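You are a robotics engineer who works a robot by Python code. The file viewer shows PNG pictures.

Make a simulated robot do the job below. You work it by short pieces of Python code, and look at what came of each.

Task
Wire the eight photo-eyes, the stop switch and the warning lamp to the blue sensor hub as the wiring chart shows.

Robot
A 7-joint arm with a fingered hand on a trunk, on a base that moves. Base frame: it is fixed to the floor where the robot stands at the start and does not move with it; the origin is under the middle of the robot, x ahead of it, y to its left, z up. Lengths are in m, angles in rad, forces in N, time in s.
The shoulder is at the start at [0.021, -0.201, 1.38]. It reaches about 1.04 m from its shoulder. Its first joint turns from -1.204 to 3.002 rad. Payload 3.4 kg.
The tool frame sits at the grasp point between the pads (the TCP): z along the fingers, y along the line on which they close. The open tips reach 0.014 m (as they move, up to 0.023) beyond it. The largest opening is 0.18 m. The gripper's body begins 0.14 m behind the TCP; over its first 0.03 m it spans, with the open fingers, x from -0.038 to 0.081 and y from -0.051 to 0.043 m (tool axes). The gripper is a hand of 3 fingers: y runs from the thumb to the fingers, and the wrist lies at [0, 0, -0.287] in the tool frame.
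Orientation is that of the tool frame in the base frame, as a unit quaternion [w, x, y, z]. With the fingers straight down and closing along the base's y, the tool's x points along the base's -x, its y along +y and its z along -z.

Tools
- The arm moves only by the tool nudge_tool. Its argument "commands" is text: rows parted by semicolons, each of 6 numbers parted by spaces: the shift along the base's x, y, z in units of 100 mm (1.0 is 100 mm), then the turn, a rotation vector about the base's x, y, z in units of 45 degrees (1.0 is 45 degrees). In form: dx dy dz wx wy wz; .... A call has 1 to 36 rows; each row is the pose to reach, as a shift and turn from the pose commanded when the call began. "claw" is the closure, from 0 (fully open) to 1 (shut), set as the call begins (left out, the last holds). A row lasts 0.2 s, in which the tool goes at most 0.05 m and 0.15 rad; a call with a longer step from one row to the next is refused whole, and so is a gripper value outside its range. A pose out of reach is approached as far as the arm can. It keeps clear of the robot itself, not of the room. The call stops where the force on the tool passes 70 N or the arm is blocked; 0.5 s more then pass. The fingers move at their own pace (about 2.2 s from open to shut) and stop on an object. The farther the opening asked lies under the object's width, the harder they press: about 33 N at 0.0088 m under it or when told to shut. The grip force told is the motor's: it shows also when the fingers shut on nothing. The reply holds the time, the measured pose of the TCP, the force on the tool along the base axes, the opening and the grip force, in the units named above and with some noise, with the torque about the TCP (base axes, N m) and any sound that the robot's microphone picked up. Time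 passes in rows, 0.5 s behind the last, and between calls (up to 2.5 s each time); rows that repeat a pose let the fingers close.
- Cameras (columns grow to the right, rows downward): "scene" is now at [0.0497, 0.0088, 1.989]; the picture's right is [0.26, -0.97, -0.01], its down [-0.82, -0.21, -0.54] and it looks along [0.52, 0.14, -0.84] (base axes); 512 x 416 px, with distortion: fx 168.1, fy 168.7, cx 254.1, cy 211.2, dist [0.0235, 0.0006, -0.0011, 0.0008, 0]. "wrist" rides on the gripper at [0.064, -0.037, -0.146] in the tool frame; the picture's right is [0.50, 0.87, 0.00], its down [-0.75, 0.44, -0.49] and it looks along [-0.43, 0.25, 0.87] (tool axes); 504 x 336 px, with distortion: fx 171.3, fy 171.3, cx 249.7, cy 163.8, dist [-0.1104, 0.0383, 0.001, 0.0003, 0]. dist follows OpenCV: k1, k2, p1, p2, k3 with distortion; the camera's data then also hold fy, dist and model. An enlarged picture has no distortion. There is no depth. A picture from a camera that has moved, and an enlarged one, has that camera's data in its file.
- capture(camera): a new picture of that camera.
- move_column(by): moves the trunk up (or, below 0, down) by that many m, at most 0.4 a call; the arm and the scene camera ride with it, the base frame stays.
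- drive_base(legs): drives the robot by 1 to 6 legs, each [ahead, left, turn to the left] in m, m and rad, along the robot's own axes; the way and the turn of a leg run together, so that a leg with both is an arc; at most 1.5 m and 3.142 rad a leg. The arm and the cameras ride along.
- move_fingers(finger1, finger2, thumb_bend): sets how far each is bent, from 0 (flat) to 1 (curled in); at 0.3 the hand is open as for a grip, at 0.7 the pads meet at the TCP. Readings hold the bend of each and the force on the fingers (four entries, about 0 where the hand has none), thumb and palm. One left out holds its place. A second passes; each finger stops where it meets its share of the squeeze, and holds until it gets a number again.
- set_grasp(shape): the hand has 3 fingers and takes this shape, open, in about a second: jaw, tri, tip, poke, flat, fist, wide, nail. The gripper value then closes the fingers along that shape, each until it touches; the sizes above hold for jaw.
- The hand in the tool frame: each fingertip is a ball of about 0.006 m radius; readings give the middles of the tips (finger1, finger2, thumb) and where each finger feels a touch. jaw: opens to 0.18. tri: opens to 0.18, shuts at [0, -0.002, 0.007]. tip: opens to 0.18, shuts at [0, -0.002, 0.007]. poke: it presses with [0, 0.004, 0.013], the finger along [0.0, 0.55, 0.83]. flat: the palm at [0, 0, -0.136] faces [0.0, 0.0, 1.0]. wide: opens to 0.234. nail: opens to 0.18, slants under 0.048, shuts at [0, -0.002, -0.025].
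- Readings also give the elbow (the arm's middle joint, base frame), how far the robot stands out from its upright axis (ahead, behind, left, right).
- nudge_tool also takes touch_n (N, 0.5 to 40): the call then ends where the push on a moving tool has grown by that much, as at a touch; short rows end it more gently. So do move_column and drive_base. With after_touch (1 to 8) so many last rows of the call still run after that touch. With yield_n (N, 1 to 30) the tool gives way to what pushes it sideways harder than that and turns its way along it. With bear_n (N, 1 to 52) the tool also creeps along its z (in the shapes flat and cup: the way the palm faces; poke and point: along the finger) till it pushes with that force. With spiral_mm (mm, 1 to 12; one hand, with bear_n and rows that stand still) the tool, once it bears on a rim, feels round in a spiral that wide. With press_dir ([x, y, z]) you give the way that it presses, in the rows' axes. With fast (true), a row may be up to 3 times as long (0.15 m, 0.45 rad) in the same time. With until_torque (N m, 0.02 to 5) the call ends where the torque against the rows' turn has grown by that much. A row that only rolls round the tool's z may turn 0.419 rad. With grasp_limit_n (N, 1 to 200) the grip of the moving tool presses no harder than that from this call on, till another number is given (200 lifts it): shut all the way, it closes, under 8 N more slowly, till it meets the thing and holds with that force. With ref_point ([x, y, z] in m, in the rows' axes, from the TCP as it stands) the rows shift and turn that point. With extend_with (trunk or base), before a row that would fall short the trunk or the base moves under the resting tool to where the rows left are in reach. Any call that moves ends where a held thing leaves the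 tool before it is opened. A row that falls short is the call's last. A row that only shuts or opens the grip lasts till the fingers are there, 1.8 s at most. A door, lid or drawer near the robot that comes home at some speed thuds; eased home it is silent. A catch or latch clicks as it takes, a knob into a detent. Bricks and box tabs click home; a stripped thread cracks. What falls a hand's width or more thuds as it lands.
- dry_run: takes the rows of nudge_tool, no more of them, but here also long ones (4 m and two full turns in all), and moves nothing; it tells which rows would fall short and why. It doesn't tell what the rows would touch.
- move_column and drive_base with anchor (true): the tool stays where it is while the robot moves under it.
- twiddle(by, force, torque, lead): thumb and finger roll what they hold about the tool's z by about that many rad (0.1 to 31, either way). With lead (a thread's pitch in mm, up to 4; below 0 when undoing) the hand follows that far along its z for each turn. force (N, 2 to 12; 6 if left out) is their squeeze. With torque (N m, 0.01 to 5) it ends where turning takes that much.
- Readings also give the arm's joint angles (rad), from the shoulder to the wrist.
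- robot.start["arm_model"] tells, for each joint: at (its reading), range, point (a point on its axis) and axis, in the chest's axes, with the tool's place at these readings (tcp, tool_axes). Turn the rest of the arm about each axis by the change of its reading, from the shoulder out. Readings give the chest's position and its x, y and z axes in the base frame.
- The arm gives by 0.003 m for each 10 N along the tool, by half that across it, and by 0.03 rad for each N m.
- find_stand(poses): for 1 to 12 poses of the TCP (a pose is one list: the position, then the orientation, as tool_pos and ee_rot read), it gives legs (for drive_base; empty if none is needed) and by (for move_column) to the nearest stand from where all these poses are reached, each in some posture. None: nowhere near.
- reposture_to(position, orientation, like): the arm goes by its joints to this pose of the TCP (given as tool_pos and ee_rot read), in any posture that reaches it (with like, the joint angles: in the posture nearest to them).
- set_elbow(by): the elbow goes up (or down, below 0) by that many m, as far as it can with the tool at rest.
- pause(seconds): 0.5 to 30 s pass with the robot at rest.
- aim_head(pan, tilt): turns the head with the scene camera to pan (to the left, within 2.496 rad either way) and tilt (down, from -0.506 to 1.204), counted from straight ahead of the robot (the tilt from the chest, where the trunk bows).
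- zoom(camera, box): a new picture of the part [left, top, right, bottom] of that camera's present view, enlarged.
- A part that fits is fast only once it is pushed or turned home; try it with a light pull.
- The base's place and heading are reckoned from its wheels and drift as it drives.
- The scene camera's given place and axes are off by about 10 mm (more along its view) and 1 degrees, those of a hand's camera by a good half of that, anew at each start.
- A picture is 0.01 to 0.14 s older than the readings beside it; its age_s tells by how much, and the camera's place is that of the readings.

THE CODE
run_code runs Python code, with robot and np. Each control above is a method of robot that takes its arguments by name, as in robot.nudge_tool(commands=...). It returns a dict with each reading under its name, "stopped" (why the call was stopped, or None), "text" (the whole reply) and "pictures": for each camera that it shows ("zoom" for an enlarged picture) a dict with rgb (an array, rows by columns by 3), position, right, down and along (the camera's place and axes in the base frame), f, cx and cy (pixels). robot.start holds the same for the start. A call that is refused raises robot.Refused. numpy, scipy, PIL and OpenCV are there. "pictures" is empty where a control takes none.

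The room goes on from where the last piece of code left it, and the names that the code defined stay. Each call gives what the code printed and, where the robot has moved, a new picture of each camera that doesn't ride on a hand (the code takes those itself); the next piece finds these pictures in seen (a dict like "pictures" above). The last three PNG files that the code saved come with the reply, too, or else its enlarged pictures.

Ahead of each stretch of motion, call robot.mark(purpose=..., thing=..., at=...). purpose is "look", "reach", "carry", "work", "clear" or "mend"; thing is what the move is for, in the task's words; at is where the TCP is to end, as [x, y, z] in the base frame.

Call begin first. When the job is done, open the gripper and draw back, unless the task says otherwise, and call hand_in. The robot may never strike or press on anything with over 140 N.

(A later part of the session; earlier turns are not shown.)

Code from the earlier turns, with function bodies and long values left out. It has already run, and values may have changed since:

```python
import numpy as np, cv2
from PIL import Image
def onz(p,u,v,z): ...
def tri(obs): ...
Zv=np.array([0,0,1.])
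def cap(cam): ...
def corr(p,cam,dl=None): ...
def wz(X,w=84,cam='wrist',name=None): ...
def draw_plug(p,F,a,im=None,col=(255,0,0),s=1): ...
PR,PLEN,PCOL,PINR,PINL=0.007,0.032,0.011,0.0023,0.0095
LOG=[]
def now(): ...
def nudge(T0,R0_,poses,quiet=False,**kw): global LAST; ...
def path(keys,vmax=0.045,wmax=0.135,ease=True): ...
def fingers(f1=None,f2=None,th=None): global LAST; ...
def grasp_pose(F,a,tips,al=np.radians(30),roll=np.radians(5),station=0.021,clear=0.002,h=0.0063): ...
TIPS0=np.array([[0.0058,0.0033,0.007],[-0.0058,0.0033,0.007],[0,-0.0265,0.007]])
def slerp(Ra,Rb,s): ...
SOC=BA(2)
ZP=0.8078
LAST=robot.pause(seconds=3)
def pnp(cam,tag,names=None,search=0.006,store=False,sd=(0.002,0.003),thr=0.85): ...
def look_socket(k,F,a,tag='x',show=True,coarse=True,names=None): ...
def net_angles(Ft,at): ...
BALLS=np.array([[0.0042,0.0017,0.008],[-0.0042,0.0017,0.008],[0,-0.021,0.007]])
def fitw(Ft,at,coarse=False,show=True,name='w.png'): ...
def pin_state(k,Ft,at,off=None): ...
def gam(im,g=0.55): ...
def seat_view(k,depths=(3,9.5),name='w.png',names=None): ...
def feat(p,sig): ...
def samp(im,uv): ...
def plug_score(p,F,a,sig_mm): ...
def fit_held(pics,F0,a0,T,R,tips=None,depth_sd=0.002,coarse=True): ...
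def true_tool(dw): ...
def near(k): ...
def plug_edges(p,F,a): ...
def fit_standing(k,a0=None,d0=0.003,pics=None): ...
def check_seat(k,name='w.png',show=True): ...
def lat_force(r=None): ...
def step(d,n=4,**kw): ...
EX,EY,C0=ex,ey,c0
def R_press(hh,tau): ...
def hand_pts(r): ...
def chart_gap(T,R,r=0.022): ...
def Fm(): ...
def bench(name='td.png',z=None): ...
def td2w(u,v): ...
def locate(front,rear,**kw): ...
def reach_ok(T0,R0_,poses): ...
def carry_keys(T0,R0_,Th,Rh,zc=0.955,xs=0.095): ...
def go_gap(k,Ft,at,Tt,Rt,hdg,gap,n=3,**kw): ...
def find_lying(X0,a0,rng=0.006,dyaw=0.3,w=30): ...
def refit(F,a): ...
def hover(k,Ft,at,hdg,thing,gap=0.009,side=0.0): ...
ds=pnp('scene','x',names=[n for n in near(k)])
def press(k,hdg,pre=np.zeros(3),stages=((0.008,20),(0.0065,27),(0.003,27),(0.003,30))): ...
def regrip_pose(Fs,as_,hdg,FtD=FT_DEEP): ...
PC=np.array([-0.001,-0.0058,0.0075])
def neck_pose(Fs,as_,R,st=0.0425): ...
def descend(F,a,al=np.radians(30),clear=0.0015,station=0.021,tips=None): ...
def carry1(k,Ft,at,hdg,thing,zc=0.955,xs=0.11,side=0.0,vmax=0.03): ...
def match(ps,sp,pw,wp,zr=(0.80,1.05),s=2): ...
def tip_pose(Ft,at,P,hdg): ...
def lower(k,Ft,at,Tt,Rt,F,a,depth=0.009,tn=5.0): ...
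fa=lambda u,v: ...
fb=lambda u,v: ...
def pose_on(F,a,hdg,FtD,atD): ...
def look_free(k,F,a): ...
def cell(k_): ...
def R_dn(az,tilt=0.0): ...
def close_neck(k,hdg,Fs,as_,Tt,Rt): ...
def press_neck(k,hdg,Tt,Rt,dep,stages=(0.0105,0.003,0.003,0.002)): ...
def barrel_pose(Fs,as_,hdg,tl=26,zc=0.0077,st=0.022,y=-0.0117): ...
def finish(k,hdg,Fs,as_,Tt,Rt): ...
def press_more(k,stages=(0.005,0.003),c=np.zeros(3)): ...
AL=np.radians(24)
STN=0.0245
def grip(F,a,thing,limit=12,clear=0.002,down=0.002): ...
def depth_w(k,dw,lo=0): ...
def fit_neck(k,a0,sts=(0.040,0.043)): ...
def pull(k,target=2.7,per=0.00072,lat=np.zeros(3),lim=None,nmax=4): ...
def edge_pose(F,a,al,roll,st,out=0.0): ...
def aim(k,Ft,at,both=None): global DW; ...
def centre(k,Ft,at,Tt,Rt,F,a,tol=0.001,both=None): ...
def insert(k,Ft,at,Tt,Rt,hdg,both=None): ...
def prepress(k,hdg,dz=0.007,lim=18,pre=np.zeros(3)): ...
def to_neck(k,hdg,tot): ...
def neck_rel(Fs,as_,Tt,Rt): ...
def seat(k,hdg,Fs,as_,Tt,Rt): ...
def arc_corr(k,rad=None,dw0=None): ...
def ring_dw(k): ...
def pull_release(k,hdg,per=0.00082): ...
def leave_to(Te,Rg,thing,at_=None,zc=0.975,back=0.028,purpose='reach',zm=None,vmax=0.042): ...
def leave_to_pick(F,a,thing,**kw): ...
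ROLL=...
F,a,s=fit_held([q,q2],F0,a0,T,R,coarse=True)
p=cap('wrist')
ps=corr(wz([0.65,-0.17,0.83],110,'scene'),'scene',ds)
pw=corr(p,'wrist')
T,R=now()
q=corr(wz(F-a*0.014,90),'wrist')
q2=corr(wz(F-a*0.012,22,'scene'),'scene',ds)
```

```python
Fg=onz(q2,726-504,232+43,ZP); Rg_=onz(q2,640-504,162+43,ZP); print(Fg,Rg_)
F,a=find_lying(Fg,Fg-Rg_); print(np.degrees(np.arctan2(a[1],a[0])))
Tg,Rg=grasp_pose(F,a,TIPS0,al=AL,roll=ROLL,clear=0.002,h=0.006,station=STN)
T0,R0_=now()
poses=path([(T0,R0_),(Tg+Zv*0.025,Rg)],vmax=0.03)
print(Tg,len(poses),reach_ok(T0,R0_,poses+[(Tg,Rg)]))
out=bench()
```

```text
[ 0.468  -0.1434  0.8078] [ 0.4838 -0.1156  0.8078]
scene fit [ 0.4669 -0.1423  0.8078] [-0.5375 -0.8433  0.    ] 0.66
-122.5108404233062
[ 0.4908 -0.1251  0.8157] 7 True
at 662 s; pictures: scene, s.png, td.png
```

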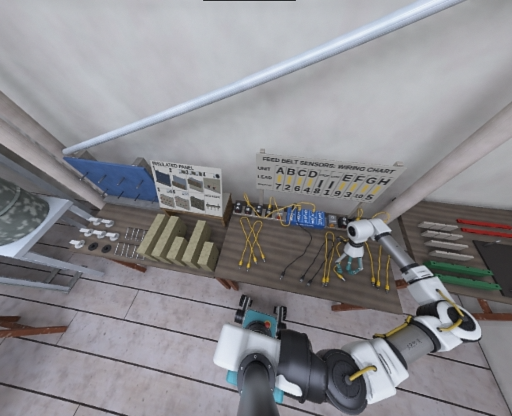

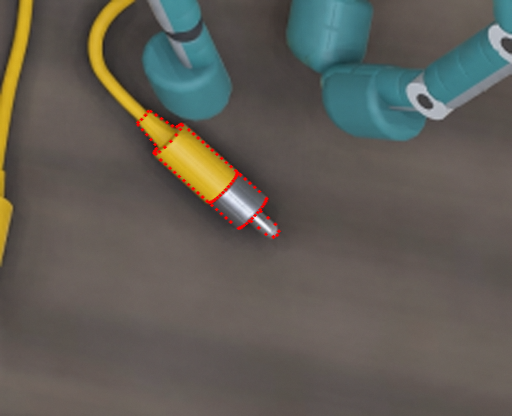

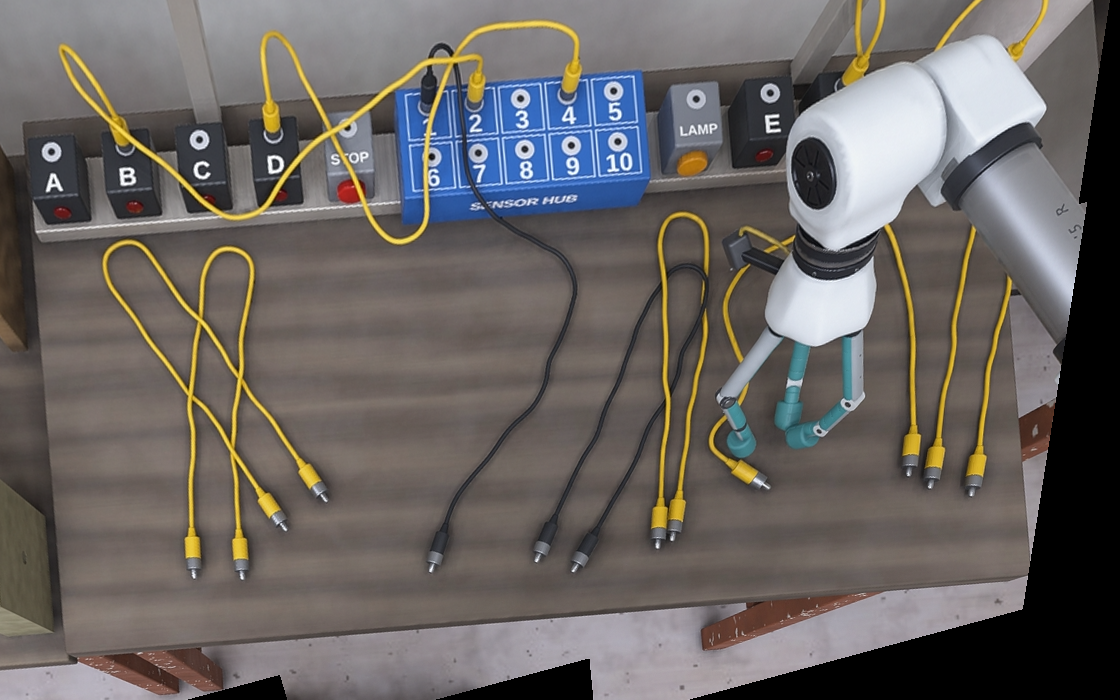

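```python
thing='free plug of the F lead'
robot.mark(purpose='reach',thing=thing,at=Tg.tolist())
fingers(0.70,0.70,0.61)
T0,R0_=now()
poses=path([(T0,R0_),((T0+Tg+Zv*0.025)/2+Zv*0.003,slerp(R0_,Rg,0.5)),(Tg+Zv*0.025,Rg)],vmax=0.03)
nudge(T0,R0_,poses)
F2,a2,s=refit(F,a); print(LAST['fingertips'])
```

```text
t: 662.7 | tool_pos: [0.5122, -0.1513, 0.8454] | force: [-0.9, 0.1, 0.1] | mean force: [0.22, -0.05, -0.09] | ft_torque: [-0.01, -0.03, -0.03] | grip_force: 0.1 | bend: [0.7, 0.7, 0.61] | finger forces: [0.0, 0.0, 0.0, 0.0, 0.1, 0.1] | joint angles: [1.501, 1.068, -1.602, 1.539, -1.676, 1.84, -1.421]
   tips [[0.0059, 0.0029, 0.0084], [-0.0062, 0.003, 0.0072], [-0.0004, -0.0265, 0.0074]] gap 0.0151
t: 664.7 | tool_pos: [0.4891, -0.1243, 0.8412] | force: [-0.4, 0.0, -0.1] | ft_torque: [0.01, 0.0, -0.02] | grip_force: 0.1 | bend: [0.7, 0.7, 0.61] | finger forces: [0.0, 0.0, 0.1, 0.0, 0.0, 0.0] | joint angles: [1.553, 1.086, -1.677, 1.869, -1.847, 1.805, -1.761]
   joints allow a turn about the tool's z of: [4.887, -1.222]
hover fit [ 0.4659 -0.1429  0.8078] [-0.5422 -0.8403  0.    ] 0.65 shift [-1.  -0.5  0. ]
[[0.0059, 0.0029, 0.0084], [-0.0062, 0.003, 0.0072], [-0.0004, -0.0265, 0.0074]]
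at 665 s; pictures: scene, w.png
```

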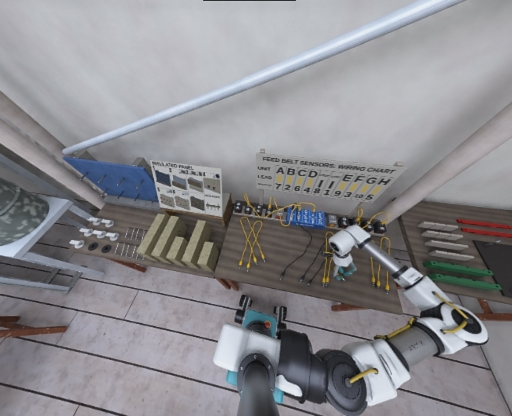

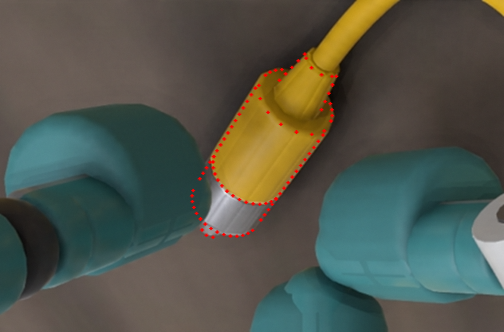

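```python
Ft,at=grip(F2,a2,thing)
```

```text
wrist fit [ 0.4657 -0.1427  0.8078] [-0.549  -0.8358  0.    ] 0.65 shift [-0.2  0.2  0. ]
stopped: stopped in row 9: the force on the tool changed by as much as was asked; the commanded pose now lies on the row's line, as far along as the tool got | t: 667.1 | tool_pos: [0.4896, -0.1251, 0.8171] | force: [0.0, 0.8, 1.3] | ft_torque: [0.0, 0.04, -0.05] | grip_force: 1.1 | bend: [0.7, 0.7, 0.62] | finger forces: [0.0, 0.0, 0.0, 0.1, 2.2, 0.1] | joint angles: [1.513, 1.072, -1.689, 1.84, -1.866, 1.77, -1.754]
   touch: [-, -, [0.0039, -0.0277, 0.0146]]
   joints allow a turn about the tool's z of: [4.887, -1.222]
   stopped in row 9: the force on the tool changed by as much as was asked; the commanded pose now lies on the row's line, as far along as the tool got
   off [0.3 0.1 1. ]
t: 668.1 | tool_pos: [0.4886, -0.1247, 0.8156] | force: [-1.5, 1.5, 4.1] | mean force: [-0.49, 0.35, 4.08] | ft_torque: [0.01, 0.02, 0.0] | grip_force: 11.9 | bend: [0.71, 0.7, 0.63] | finger forces: [0.1, 0.1, 0.0, 0.1, 14.4, 0.0] | joint angles: [1.51, 1.07, -1.689, 1.836, -1.868, 1.768, -1.754]
   touch: [-, -, [-0.0006, -0.0187, 0.008]]
   joints allow a turn about the tool's z of: [4.887, -1.222]
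   in hand F [-0.0219 -0.011   0.017 ] a [-0.9171 -0.0386  0.3968] tilt 23.4 stations [28.  20.3 23.7] radii [11.8 11.9 11. ]
   score 0.46
   contact angles toward tips (f1,f2,thumb) [-10.   6.   4.]
   tips [[0.003, 0.002, 0.008], [-0.0041, 0.001, 0.0076], [-0.0001, -0.0203, 0.0071]]
at 668 s; pictures: scene, w.png
```

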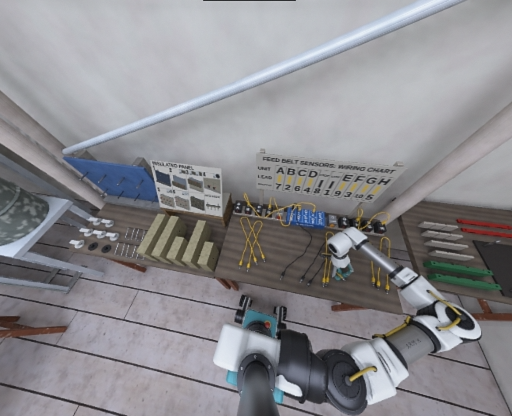

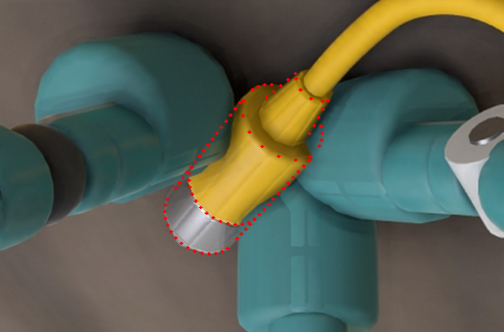

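```python
k='3'; hd=np.radians(30); thing='plug of the F lead to port 3'
Ft,at=carry1(k,Ft,at,hd,thing,zc=0.955,xs=0.11,side=0.0)
```

```text
t: 672.6 | tool_pos: [0.7013, 0.0902, 0.954] | force: [0.1, 0.3, -0.4] | ft_torque: [0.05, 0.04, 0.0] | grip_force: 8.7 | bend: [0.71, 0.7, 0.63] | finger forces: [0.0, 0.1, 0.0, 0.1, 8.5, 0.1] | joint angles: [1.244, 1.243, -1.351, 2.065, -2.431, 0.438, -0.864]
   touch: [-, -, [-0.0002, -0.0169, 0.0079]]
   joints allow a turn about the tool's z of: [5.585, -2.793]
   in hand F [-0.0214 -0.0109  0.0176] a [-0.9199 -0.0462  0.3894] tilt 22.9 stations [27.9 20.2 23.4] radii [11.4 11.9 11.3]
   score 0.52
   contact angles toward tips (f1,f2,thumb) [-6. 10. 10.]
   turned in hand by 0.6
at 673 s; pictures: scene, w.png
```

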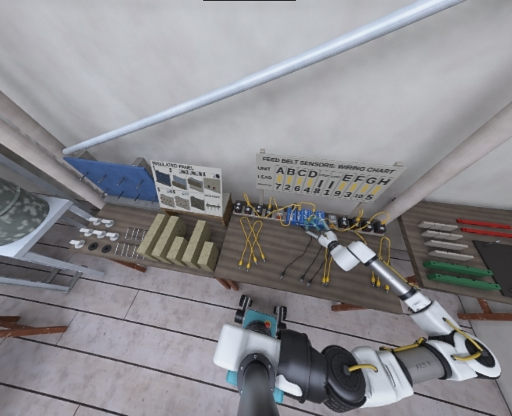

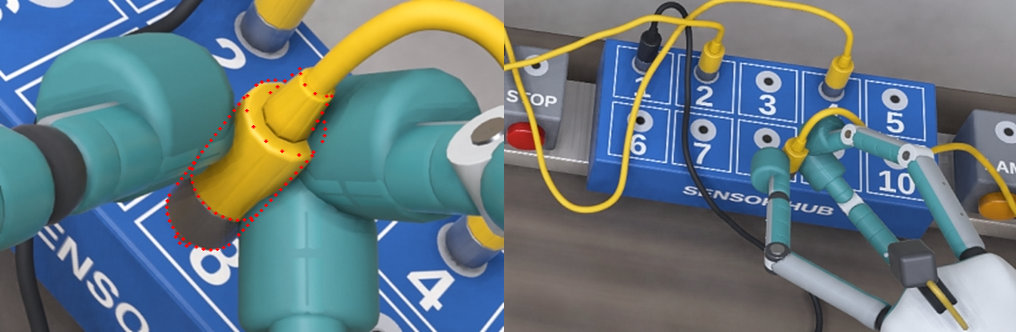

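```python
Ft,at,Tt,Rt,F,a=hover(k,Ft,at,hd,thing,gap=0.006)
s1=wz(SOC[k]+Zv*0.04-EY*0.03,40,'scene'); Image.fromarray(s1['rgb']).save('s.png')
```

```text
t: 675.4 | tool_pos: [0.8104, 0.0975, 0.9075] | force: [-0.3, 0.3, 0.1] | ft_torque: [0.0, 0.0, 0.01] | grip_force: 8.7 | bend: [0.71, 0.7, 0.63] | finger forces: [0.0, 0.0, 0.0, 0.0, 8.4, 0.0] | joint angles: [1.307, 1.004, -1.489, 1.649, -2.304, 0.253, -1.044]
   touch: [-, -, [0.0003, -0.0173, 0.0084]]
   joints allow a turn about the tool's z of: [5.76, -2.618]
   pnp wrist 5 [-0.5  1.2  0.7  1.  -4.1 -0.4] rms 0.23
   wrist only: tip-hole [0.2 1.9 4.8] axis [-0.007  0.019 -1.   ] score 0.47
   both: tip-hole [0.7 1.9 4.2] axis [-0.012  0.015 -1.   ] ang 17
   in hand F [-0.0219 -0.0112  0.0185] a [-0.9206 -0.0596  0.3861] tilt 22.7 stations [28.9 21.1 24. ] radii [11.2 12.  11.5]
at 675 s; pictures: scene, w.png, s.png
```

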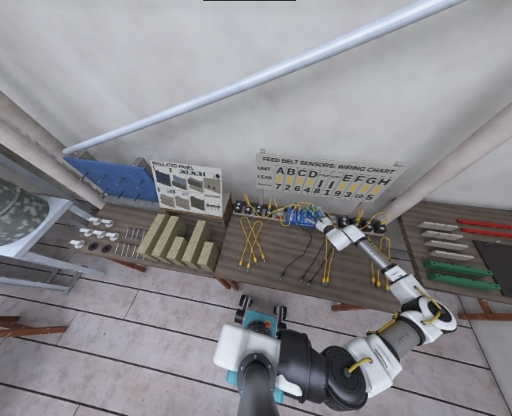

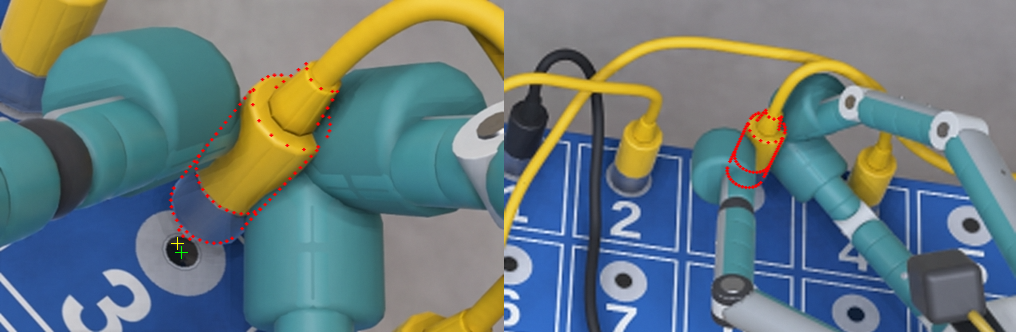

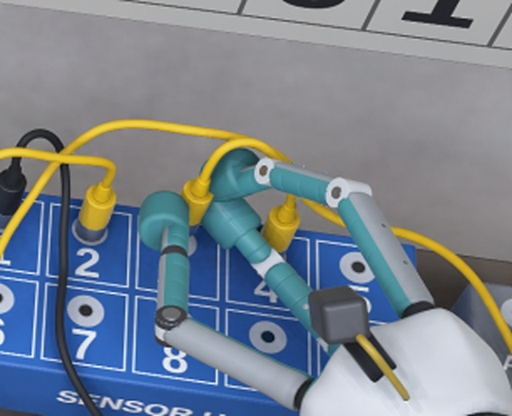

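```python
Fs,as_,dep,Tt,Rt=insert(k,Ft,at,Tt,Rt,hd)
```

```text
pnp wrist 5 [-0.2  0.   0.2  2.9 -3.4  0.8] rms 0.16
   wrist only: tip-hole [ 0.1 -0.6  1.3] axis [ 0.019 -0.017 -1.   ] score 0.49
   in hand F [-0.0222 -0.0107  0.0185] a [-0.9183 -0.0396  0.3939] tilt 23.2 stations [28.9 21.2 24.6] radii [11.3 11.9 11.4]
   contact angles toward tips (f1,f2,thumb) [-4. 12. 12.]
stopped: stopped in row 4: the force on the tool changed by as much as was asked; the commanded pose now lies on the row's line, as far along as the tool got | t: 677.9 | tool_pos: [0.8101, 0.0957, 0.8991] | force: [1.0, 0.9, 2.1] | ft_torque: [0.02, -0.02, 0.01] | grip_force: 12.2 | bend: [0.71, 0.71, 0.63] | finger forces: [0.1, 0.0, 0.0, 0.0, 12.0, 0.0] | joint angles: [1.269, 1.002, -1.454, 1.653, -2.351, 0.26, -1.038]
   touch: [-, -, [-0.0001, -0.0171, 0.0073]]
   joints allow a turn about the tool's z of: [5.934, -2.618]
   stopped in row 4: the force on the tool changed by as much as was asked; the commanded pose now lies on the row's line, as far along as the tool got
   pnp wrist 5 [ 0.4  0.5  0.4 -0.4 -2.5 -0.4] rms 0.28
   standing in 3 depth mm 3.2 axis [ 0.002  0.003 -1.   ] lean 0.2 score [0.48, 0.39]
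   in hand F [-0.0222 -0.011   0.0187] a [-0.9203 -0.0646  0.3858] tilt 22.7 stations [28.2 21.6 25.5] radii [11.3 11.5 11.3]
   contact angles toward tips (f1,f2,thumb) [-2. 14. 13.]
at 678 s; pictures: scene, w.png
```

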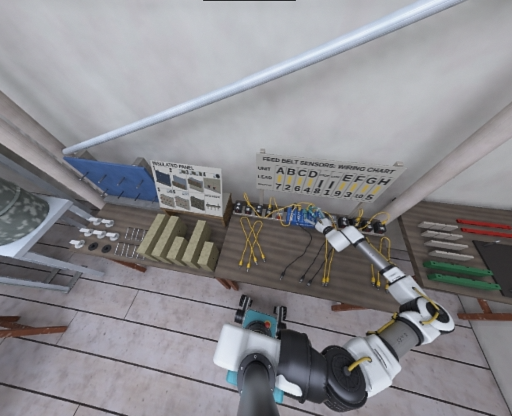

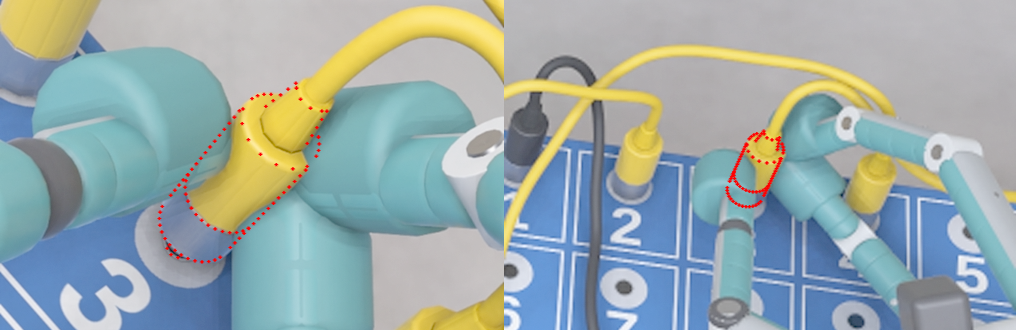

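```python
tot=prepress(k,hd)
Fs,as_,dep,Tt,Rt=check_seat(k)
```

```text
t: 679.1 | tool_pos: [0.8093, 0.0968, 0.8976] | force: [-1.2, 0.1, 7.8] | ft_torque: [0.1, -0.01, 0.02] | grip_force: 17.8 | bend: [0.7, 0.71, 0.63] | finger forces: [0.0, 0.0, 0.1, 0.0, 17.9, 0.0] | joint angles: [1.25, 0.998, -1.44, 1.649, -2.367, 0.251, -1.033]
   touch: [-, -, [-0.0003, -0.0158, 0.0072]]
   joints allow a turn about the tool's z of: [5.934, -2.618]
   pnp wrist 5 [-0.4 -0.6 -0.8  0.3 -3.5 -1.1] rms 0.25
   standing in 3 depth mm 4.9 axis [ 0.014 -0.025 -1.   ] lean 1.6 score [0.44, 0.39]
   in hand F [-0.0213 -0.0097  0.0183] a [-0.9258 -0.0328  0.3767] tilt 22.1 stations [27.2 22.3 24.9] radii [11.3 12.5 11. ]
   contact angles toward tips (f1,f2,thumb) [-1. 16. 14.]
at 679 s; pictures: scene, w.png
```

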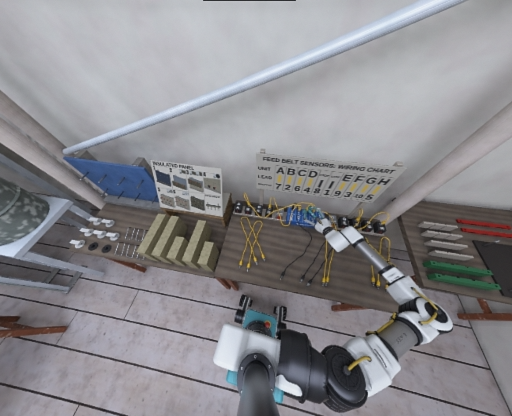

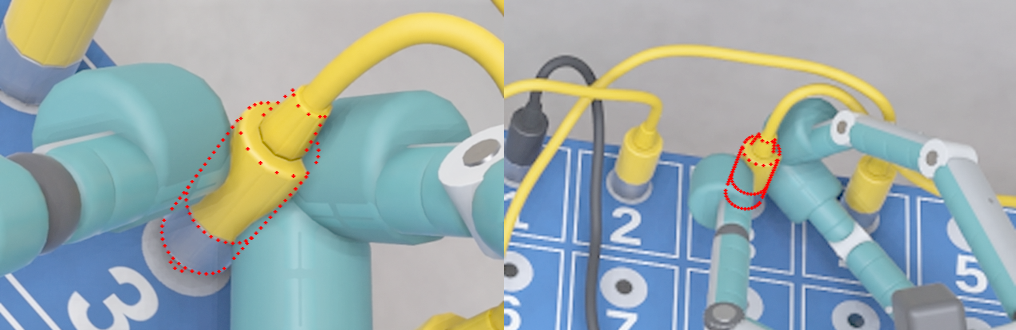

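```python
Fs,as_,dep,Tt,Rt=to_neck(k,hd,tot)
```

```text
t: 681.3 | tool_pos: [0.8097, 0.0968, 0.8979] | force: [0.3, 0.3, -0.5] | mean force: [0.28, -0.25, -0.22] | ft_torque: [0.0, 0.02, -0.03] | grip_force: 0.4 | bend: [0.7, 0.7, 0.61] | finger forces: [1.1, 0.0, 0.0, 0.1, 0.0, 0.1] | joint angles: [1.258, 1.002, -1.443, 1.656, -2.36, 0.265, -1.038]
   touch: [[0.0044, -0.0018, 0.0066], -, -]
   tips [[0.0062, 0.0022, 0.0068], [-0.0053, 0.0029, 0.0071], [-0.0007, -0.0249, 0.0071]] gap 0.0133
   pnp wrist 5 [-0.  -0.2  0.3  1.3 -3.3 -0.1] rms 0.19
   standing in 3 depth mm 4.8 axis [ 0.033 -0.026 -0.999] lean 2.4 score [0.64, 0.46]
   in hand F [-0.0224 -0.011   0.0192] a [-0.917  -0.0253  0.398 ] tilt 23.5 stations [31.5 20.8 24.3] radii [12.4 14.1 14.7]
   contact angles toward tips (f1,f2,thumb) [-2. 14. 15.]
   pnp wrist 5 [-0.6 -1.3  0.9  0.6 -2.5 -1.7] rms 0.33
   standing in 3 depth mm 4.5 axis [-0.    -0.074 -0.997] lean 4.3 score [0.54, 0.42]
   in hand F [-0.0386 -0.0044  0.0279] a [-0.8924  0.0631  0.4469] tilt 26.5 stations [49.  38.9 45.6] radii [10.3 10.  18.4]
   contact angles toward tips (f1,f2,thumb) [-8. 16.  8.]
   neck offset (tool mm) [ 0.3 -1.3  1.5]
at 683 s; pictures: scene, w.png
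```

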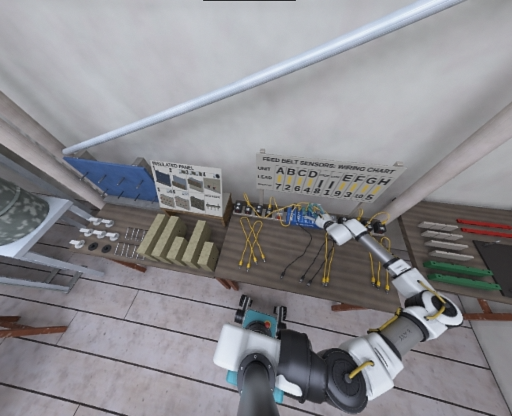

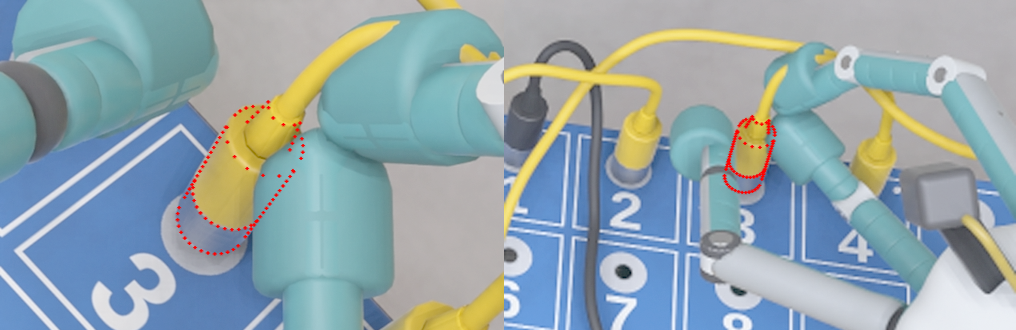

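```python
hv=np.array([np.cos(hd),np.sin(hd),0])
off,a_=neck_rel(Fs,as_,Tt,Rt); print('outward mm',(off@hv*1000).round(1))
```

```text
free fit [-0.0389 -0.0047  0.0279] [-0.9064  0.0451  0.42  ] 0.57 neck offset tool [ 0.6 -0.9  2.5] world [ 1.8  2.  -0.6]
outward mm 2.5
at 683 s; pictures: w.png
```

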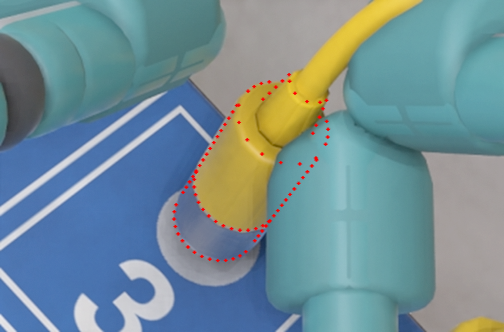

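```python
d0=PINL-(SOC[k]-Fs)@as_
Fs,as_,dep,Tt,Rt=close_neck(k,hd,Fs,as_,Tt,Rt)
print(LAST['finger forces'])
```

```text
t: 684.5 | tool_pos: [0.8115, 0.1031, 0.917] | force: [-0.2, -1.3, 1.2] | mean force: [-0.43, -1.02, 1.92] | ft_torque: [-0.03, -0.01, 0.0] | grip_force: 4.9 | bend: [0.7, 0.71, 0.67] | finger forces: [0.0, 0.0, 0.1, 0.1, 3.1, 0.0] | joint angles: [1.452, 0.979, -1.607, 1.639, -2.096, 0.351, -1.121]
   touch: [-, -, [0.0013, -0.0088, 0.0089]]
   joints allow a turn about the tool's z of: [5.76, -2.967]
   tips [[0.0059, 0.0003, 0.0089], [-0.0021, 0.0015, 0.0091], [-0.0003, -0.0126, 0.0063]]
   pnp wrist 5 [ 0.2 -0.1  0.8  1.  -2.2 -0. ] rms 0.21
   standing in 3 depth mm 3.7 axis [-0.033 -0.119 -0.992] lean 7.1 score [0.42, 0.25]
   in hand F [-0.0376 -0.004   0.0267] a [-0.9127  0.0849  0.3998] tilt 23.6 stations [46.5 39.  42.9] radii [8.4 9.  6.2]
   contact angles toward tips (f1,f2,thumb) [ 2. 22. 14.]
[0.0, 0.0, 0.1, 0.1, 3.1, 0.0]
at 685 s; pictures: scene, w.png
```

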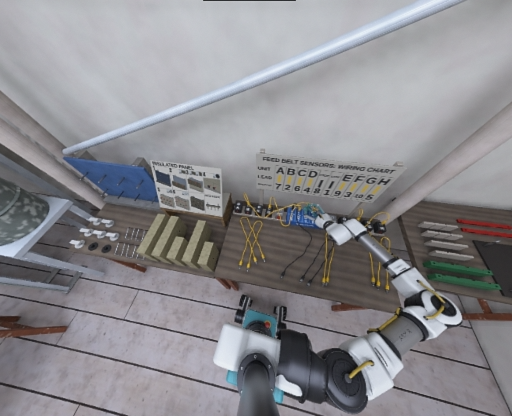

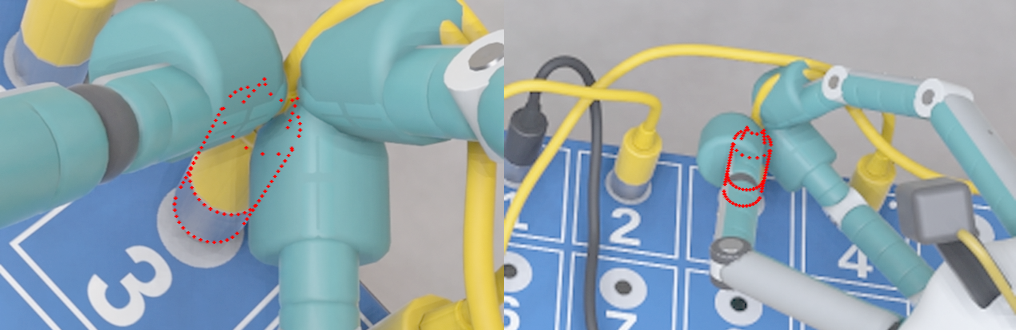

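```python
lv=np.array([-hv[1],hv[0],0])
c=(neck_pose(SOC[k],-Zv,Rt)-Tt)*[1,1,0]; print('upright shift',(c*1000).round(1))
N=Fs-as_*0.0425; c2=(SOC[k]-N)*[1,1,0]; print('by lean',(c2*1000).round(1))
cc=(c+c2)/2
T0,R0_=now(); robot.mark(purpose='work',thing='press plug home in socket '+k,at=(T0+cc-Zv*0.007).tolist())
d=-Zv*0.006
nudge(T0,R0_,[(T0+cc*min(1,1.6*s)+d*s,R0_) for s in (0.33,0.67,1)])
print(LAST['fingertips'])
dw=pnp('wrist','x',names=near(k)); Fs,as_,dep,sc_,q=depth_w(k,dw,lo=3); print('   depth',round(dep,1),round(sc_,2),as_)
Image.fromarray(draw_plug(q,Fs,as_,gam(q['rgb']))).save('s.png')
```

```text
upright shift [ 0.  -2.7 -0. ]
by lean [-1.6 -5.8 -0. ]
t: 685.7 | tool_pos: [0.8095, 0.1006, 0.9144] | force: [0.0, -0.4, 5.9] | ft_torque: [0.07, -0.04, 0.01] | grip_force: 4.8 | bend: [0.7, 0.71, 0.67] | finger forces: [0.0, 0.0, 0.0, 0.0, 3.9, 0.1] | joint angles: [1.445, 0.984, -1.613, 1.632, -2.087, 0.332, -1.133]
   touch: [-, -, [0.0008, -0.0093, 0.0098]]
   joints allow a turn about the tool's z of: [5.76, -2.967]
[[0.0076, -0.0015, 0.01], [0.0004, 0.0001, 0.0072], [0.0005, -0.0122, 0.0062]]
   pnp wrist 5 [ 0.2 -0.6  1.1  1.5 -2.8 -0.2] rms 0.31
   depth 4.4 0.36 [-0.0767 -0.1179 -0.9901]
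at 686 s; pictures: scene, s.png
```

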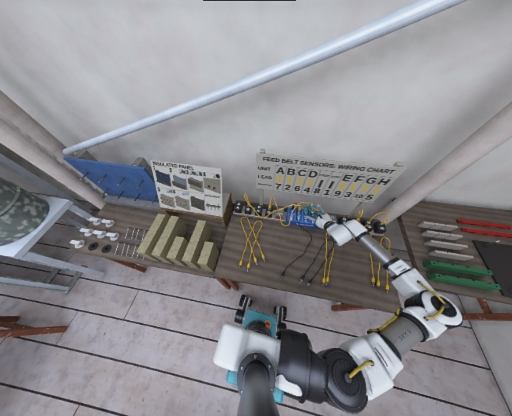

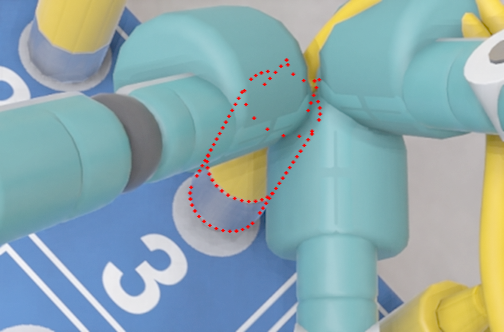

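```python
Tt,Rt=true_tool(dw)
print('neck in tool',Rt.T@(Fs-as_*0.0425-Tt), Tt)
q=corr(wz(SOC[k]+Zv*0.032,80),'wrist',dw); q2=corr(wz(SOC[k]+Zv*0.035,16,'scene'),'scene',ds)
Image.fromarray(gam(q['rgb'],0.8)).resize((1008,672),Image.LANCZOS).save('a.png')
im=draw_plug(q2,SOC[k]+Zv*0.005,-Zv,gam(q2['rgb'],0.8))
Image.fromarray(np.hstack([gam(q2['rgb'],0.8),im])).save('b.png')
for t_ in LOG[-400:]:
    if 'snap' in t_:
        print([l for l in t_.split('\n') if l.startswith(('t:','tool_pos','force','fingertips','finger forces'))])
```

```text
neck in tool [ 0.0043 -0.0087  0.0121] [0.81   0.1008 0.9134]
['t: 221.3', 'tool_pos: [0.8016, 0.1941, 0.9127]', 'force: [-1.3, -1.0, 10.5]', 'finger forces: [9.4, 6.7, 0.1, 0.0, 12.5, 0.0]', 'fingertips: [[0.0084, 0.0062, 0.0077], [-0.0043, 0.0025, 0.0065], [-0.0002, -0.0051, 0.006]]']
['t: 252.7', 'tool_pos: [0.8114, 0.0511, 0.8849]', 'force: [-1.6, 0.1, 11.8]', 'finger forces: [0.0, 3.4, 0.0, 0.1, 27.8, 0.0]', 'fingertips: [[0.0064, 0.0022, 0.0081], [0.0003, 0.0012, 0.0057], [-0.0005, -0.0169, 0.0038]]']
['t: 277.0', 'tool_pos: [0.7772, 0.3297, 0.8896]', 'force: [0.2, 0.4, 10.7]', 'finger forces: [0.0, 0.0, 0.1, 0.1, 26.8, 0.1]', 'fingertips: [[0.0053, 0.0036, 0.0077], [-0.001, 0.0033, 0.006], [-0.0003, -0.0156, 0.0042]]']
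['t: 359.9', 'tool_pos: [0.7671, 0.4714, 0.9109]', 'force: [-0.7, 0.2, 8.4]', 'finger forces: [0.0, 0.0, 0.0, 0.0, 7.9, 0.1]', 'fingertips: [[0.006, -0.0014, 0.0088], [-0.0004, 0.0016, 0.0085], [-0.0003, -0.0132, 0.0069]]']
['t: 482.1', 'tool_pos: [0.807, 0.146, 0.9097]', 'force: [0.0, -0.9, 10.8]', 'finger forces: [0.0, 0.0, 0.0, 0.0, 7.1, 0.0]', 'fingertips: [[0.0058, -0.0001, 0.0066], [-0.0008, 0.0008, 0.0066], [-0.0009, -0.0145, 0.0054]]']
['t: 519.4', 'tool_pos: [0.8161, -0.2006, 0.9112]', 'force: [0.6, 0.4, 11.1]', 'finger forces: [0.0, 0.0, 0.0, 0.0, 6.4, 0.1]', 'fingertips: [[0.0043, -0.0001, 0.0074], [-0.0023, 0.0017, 0.0071], [-0.0005, -0.0134, 0.0072]]']
['t: 565.9', 'tool_pos: [0.809, 0.1024, 0.9098]', 'force: [0.3, -0.2, 12.0]', 'finger forces: [0.0, 0.0, 0.0, 0.0, 7.6, 0.1]', 'fingertips: [[0.0038, -0.0009, 0.0099], [-0.0019, 0.0019, 0.0079], [-0.0003, -0.0139, 0.0067]]']
['t: 576.3', 'tool_pos: [0.8106, 0.1016, 0.9087]', 'force: [1.5, 0.1, 10.0]', 'finger forces: [0.1, 0.0, 0.0, 0.0, 3.8, 0.0]', 'fingertips: [[0.0038, -0.0009, 0.0099], [-0.0021, 0.0012, 0.0077], [0.0001, -0.0125, 0.0057]]']
['t: 636.8', 'tool_pos: [0.8258, -0.3406, 0.9069]', 'force: [-0.1, 0.6, 10.3]', 'finger forces: [0.1, 0.0, 0.0, 0.0, 9.4, 0.0]', 'fingertips: [[0.0078, -0.0017, 0.0072], [0.001, 0.0007, 0.0066], [-0.0003, -0.0136, 0.0062]]']
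at 686 s; pictures: a.png, b.png
```

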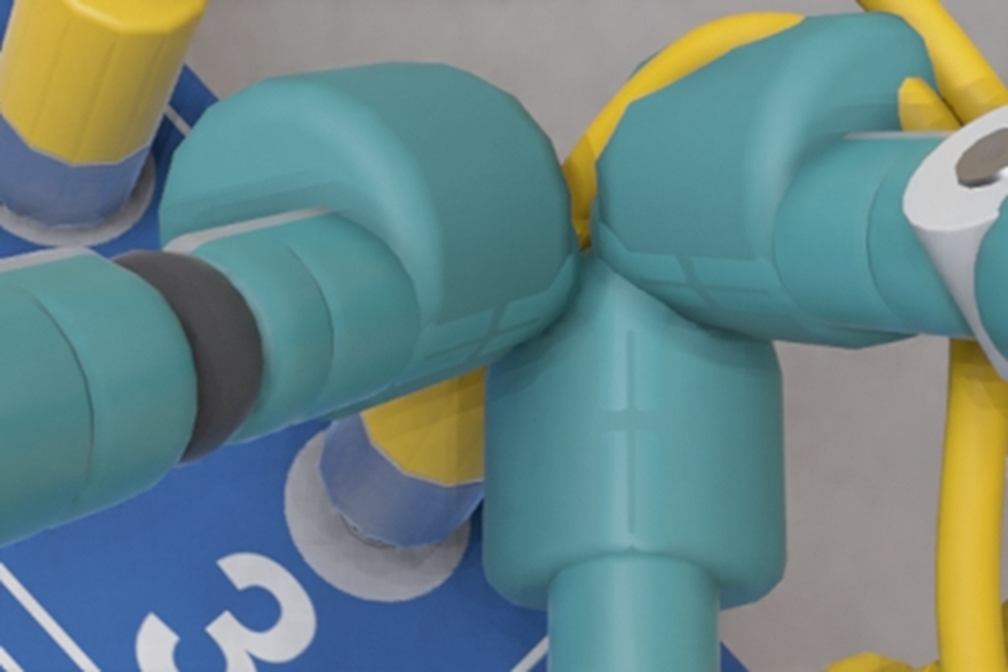

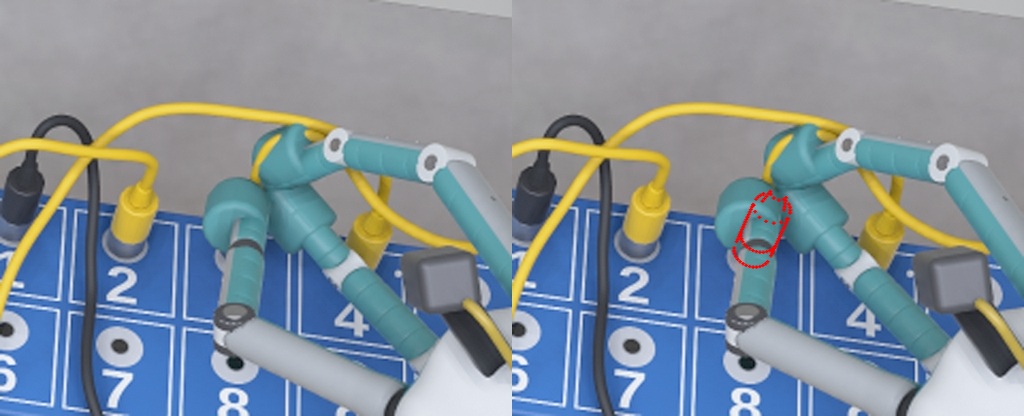

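```python
snap=press_more(k,stages=(0.005,0.003),c=-lv*0.0008)
print(snap,LAST['fingertips'])
dw=pnp('wrist','x',names=near(k)); Fs,as_,dep,sc_,q=depth_w(k,dw,lo=3); print('   depth',round(dep,1),round(sc_,2),as_)
Image.fromarray(draw_plug(q,Fs,as_,gam(q['rgb']))).save('s.png')
```

```text
t: 686.7 | tool_pos: [0.8098, 0.1007, 0.9131] | force: [-0.3, -0.1, 9.4] | ft_torque: [0.14, -0.04, -0.02] | grip_force: 10.2 | bend: [0.7, 0.72, 0.67] | finger forces: [0.0, 0.0, 0.1, 0.1, 11.6, 0.1] | joint angles: [1.44, 0.981, -1.613, 1.623, -2.087, 0.321, -1.136]
   touch: [-, -, [0.0004, -0.011, 0.0122]]
   joints allow a turn about the tool's z of: [5.76, -2.967]
t: 687.4 | tool_pos: [0.8099, 0.1011, 0.9129] | force: [-1.0, 0.3, 13.0] | ft_torque: [0.15, -0.06, -0.02] | grip_force: 10.1 | bend: [0.7, 0.72, 0.67] | finger forces: [0.0, 0.0, 0.1, 0.0, 15.5, 0.0] | joint angles: [1.435, 0.981, -1.611, 1.621, -2.089, 0.314, -1.134]
   touch: [-, -, [0.0001, -0.0109, 0.0115]]
   joints allow a turn about the tool's z of: [5.76, -2.967]
False [[0.0076, -0.0017, 0.009], [0.0014, 0.0, 0.0073], [-0.0002, -0.0111, 0.005]]
   pnp wrist 5 [-0.7 -0.3  0.4  1.8 -2.   1.2] rms 0.25
   depth 3.7 0.35 [-0.0804 -0.1459 -0.986 ]
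at 687 s; pictures: scene, s.png
```

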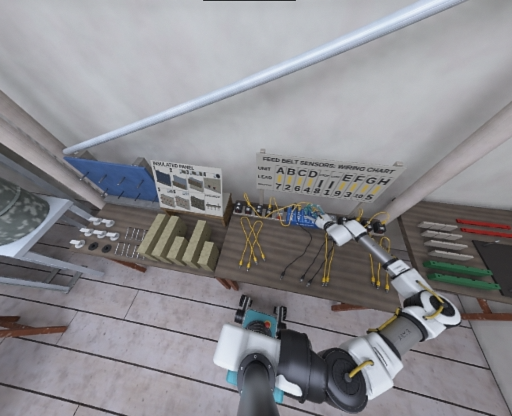

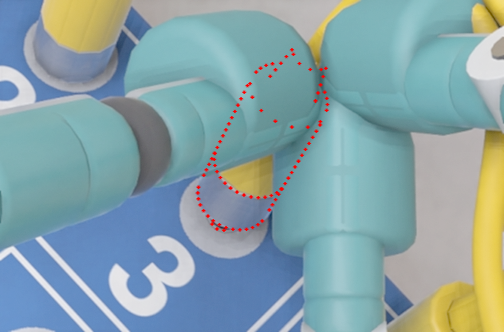

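```python
T0,R0_=now(); robot.mark(purpose='mend',thing='regrip the neck of the plug in socket 3',at=(T0+Zv*0.002).tolist())
nudge(T0,R0_,[(T0+Zv*0.0055,R0_),(T0+Zv*0.0105,R0_)])
fingers(0.70,0.70,0.61)
Fs,as_,dep,Tt,Rt=check_seat(k)
off,a_=neck_rel(Fs,as_,Tt,Rt); print('outward mm',(off@hv*1000).round(1),'left',(off@lv*1000).round(1))
```

```text
t: 688.2 | tool_pos: [0.8091, 0.0992, 0.9146] | force: [0.4, -0.1, 2.5] | ft_torque: [0.05, -0.01, -0.02] | grip_force: 10.4 | bend: [0.7, 0.72, 0.67] | finger forces: [0.0, 0.0, 0.0, 0.0, 8.3, 0.1] | joint angles: [1.464, 0.983, -1.642, 1.63, -2.087, 0.325, -1.121]
   touch: [-, -, [0.0032, -0.011, 0.0103]]
   joints allow a turn about the tool's z of: [5.76, -2.967]
t: 689.6 | tool_pos: [0.8094, 0.0984, 0.9137] | force: [0.1, -0.9, 0.0] | mean force: [-0.38, -0.08, 0.71] | ft_torque: [-0.03, 0.01, 0.02] | grip_force: 0.3 | bend: [0.7, 0.69, 0.61] | finger forces: [0.1, 0.3, 0.0, 0.1, 0.0, 0.0] | joint angles: [1.464, 0.983, -1.641, 1.63, -2.091, 0.326, -1.119]
   touch: [-, [-0.0063, -0.0003, 0.0105], -]
   tips [[0.0058, 0.0033, 0.0065], [-0.0077, 0.004, 0.0069], [0.0002, -0.0257, 0.0063]] gap 0.0144
   pnp wrist 5 [-0.5  0.7  0.9  1.3 -4.2 -1.2] rms 0.34
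   standing in 3 depth mm 4.2 axis [-0.105 -0.049 -0.993] lean 6.7 score [0.6, 0.45]
   in hand F [-0.0332 -0.0074  0.0273] a [-0.9258 -0.0109  0.3778] tilt 22.2 stations [44.1 31.4 38.7] radii [11.1 14.4 20. ]
   contact angles toward tips (f1,f2,thumb) [23. 39. 26.]
   free fit [-0.0332 -0.0076  0.0271] [-0.9302 -0.0214  0.3666] 0.61 neck offset tool [ 7.3 -0.9  4.1] world [5.7 4.4 4.4]
outward mm 7.1 left 0.9
at 690 s; pictures: scene, w.png
```

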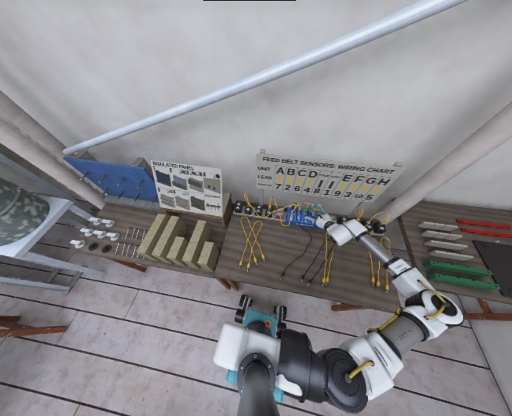

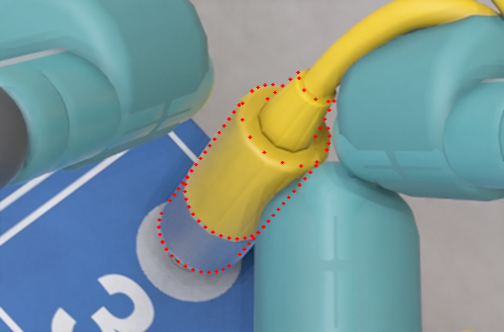

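```python
T0,R0_=now(); d=off-hv*0.0003-lv*0.0012
robot.mark(purpose='mend',thing='regrip the neck of the plug in socket 3',at=(T0+d).tolist())
nudge(T0,R0_,[(T0+Zv*d[2]*0.9-lv*0.0008,R0_),(T0+d*[0.55,0.55,1],R0_),(T0+d,R0_)])
Fs,as_,dep,Tt,Rt=check_seat(k)
off,a_=neck_rel(Fs,as_,Tt,Rt); print('outward mm',(off@hv*1000).round(1),'left',(off@lv*1000).round(1))
```

```text
t: 690.8 | tool_pos: [0.8157, 0.1012, 0.9163] | force: [-0.7, -0.8, 0.1] | ft_torque: [0.0, -0.03, -0.01] | grip_force: 0.1 | bend: [0.7, 0.7, 0.61] | finger forces: [0.1, 0.0, 0.1, 0.0, 0.1, 0.0] | joint angles: [1.477, 0.969, -1.648, 1.613, -2.066, 0.328, -1.136]
   joints allow a turn about the tool's z of: [5.76, -2.967]
   pnp wrist 5 [ 0.1 -1.  -0.1  1.4 -2.5 -0. ] rms 0.4
   standing in 3 depth mm 3.8 axis [-0.084 -0.046 -0.995] lean 5.5 score [0.62, 0.44]
   in hand F [-0.0398 -0.008   0.0232] a [-0.9179 -0.003   0.3967] tilt 23.4 stations [48.5 37.2 43.1] radii [11.5 11.3 19.5]
   contact angles toward tips (f1,f2,thumb) [-20.  -1.  -2.]
   free fit [-0.0397 -0.008   0.0228] [-0.9256 -0.0097  0.3783] 0.63 neck offset tool [ 0.6 -1.8 -0.8] world [-1.2  1.3  0.9]
outward mm -0.4 left 1.8
at 691 s; pictures: scene, w.png
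```

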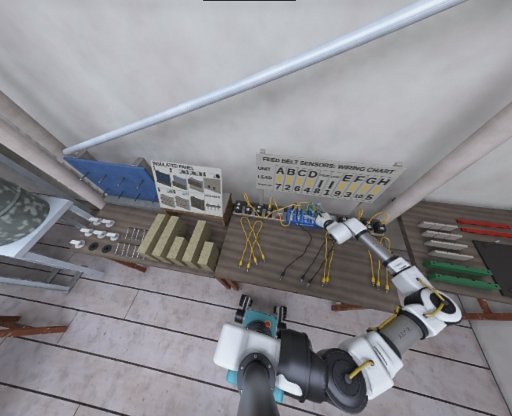

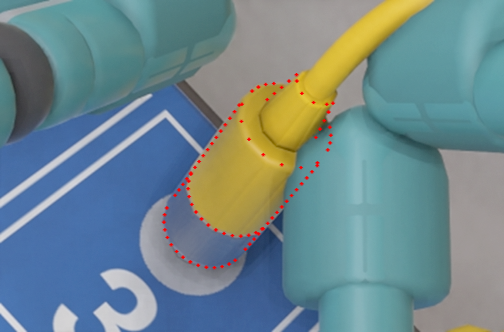

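```python
T0,R0_=now(); d=Zv*0.0008-hv*0.0004
nudge(T0,R0_,[(T0+d,R0_)]*5,claw=1.0,grasp_limit_n=10); print(LAST['fingertips'])
Fs,as_,dep,Tt,Rt=check_seat(k)
print('upright shift',((neck_pose(SOC[k],-Zv,Rt)-Tt)*1000).round(1))
```

```text
t: 692.3 | tool_pos: [0.8147, 0.1021, 0.9183] | force: [-0.4, -0.8, -0.5] | mean force: [-0.08, -0.55, -0.02] | ft_torque: [0.06, 0.01, -0.04] | grip_force: 9.4 | bend: [0.71, 0.71, 0.66] | finger forces: [0.0, 0.1, 0.0, 0.0, 5.0, 0.0] | joint angles: [1.478, 0.969, -1.648, 1.611, -2.063, 0.326, -1.14]
   touch: [-, -, [-0.0008, -0.0095, 0.0065]]
   joints allow a turn about the tool's z of: [5.76, -2.967]
[[0.0035, -0.001, 0.0076], [-0.0031, 0.0003, 0.0089], [-0.0006, -0.0138, 0.0067]]
   pnp wrist 5 [ 0.1  0.4  0.8  0.7 -3.4 -1.4] rms 0.28
   standing in 3 depth mm 3.8 axis [-0.084 -0.041 -0.996] lean 5.4 score [0.5, 0.24]
   in hand F [-0.0405 -0.0083  0.0233] a [-0.9174 -0.0069  0.3978] tilt 23.4 stations [46.7 40.1 43.2] radii [7.6 8.5 5.9]
   contact angles toward tips (f1,f2,thumb) [-21.  -2.  -4.]
upright shift [-6.2 -0.7 -5.4]
at 692 s; pictures: scene, w.png
```

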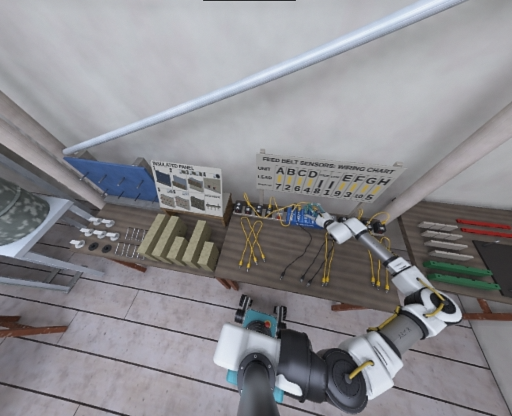

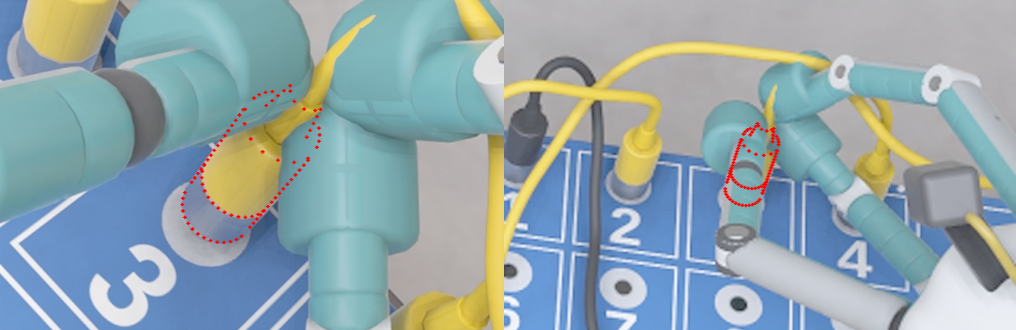

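```python
cc=np.array([-0.0047,-0.0018,0])
T0,R0_=now(); robot.mark(purpose='work',thing='press plug home in socket '+k,at=(T0+cc-Zv*0.008).tolist())
d=-Zv*0.009
nudge(T0,R0_,[(T0+cc*min(1,2*s)+d*s**1.4,R0_) for s in (0.2,0.4,0.6,0.8,1)])
print(LAST['fingertips'],LAST.get('heard'))
dw=pnp('wrist','x',names=near(k)); Fs,as_,dep,sc_,q=depth_w(k,dw,lo=3); print('   depth',round(dep,1),round(sc_,2),as_)
Image.fromarray(draw_plug(q,Fs,as_,gam(q['rgb']))).save('s.png')
```

```text
t: 693.7 | tool_pos: [0.8122, 0.1004, 0.9174] | force: [0.6, 0.9, 9.7] | ft_torque: [0.11, -0.03, -0.01] | grip_force: 10.0 | bend: [0.71, 0.71, 0.66] | finger forces: [0.0, 0.0, 0.0, 0.1, 6.1, 0.0] | joint angles: [1.459, 0.977, -1.634, 1.621, -2.087, 0.318, -1.124]
   touch: [-, -, [0.0006, -0.0094, 0.0073]]
   joints allow a turn about the tool's z of: [5.76, -2.967]
[[0.0035, -0.001, 0.0076], [-0.0027, 0.0006, 0.0087], [-0.0003, -0.0143, 0.0062]] None
   pnp wrist 5 [-0.8  0.5  1.4  0.8 -3.8 -2. ] rms 0.27
   depth 5.2 0.5 [-0.0061 -0.0311 -0.9995]
at 694 s; pictures: scene, s.png
```

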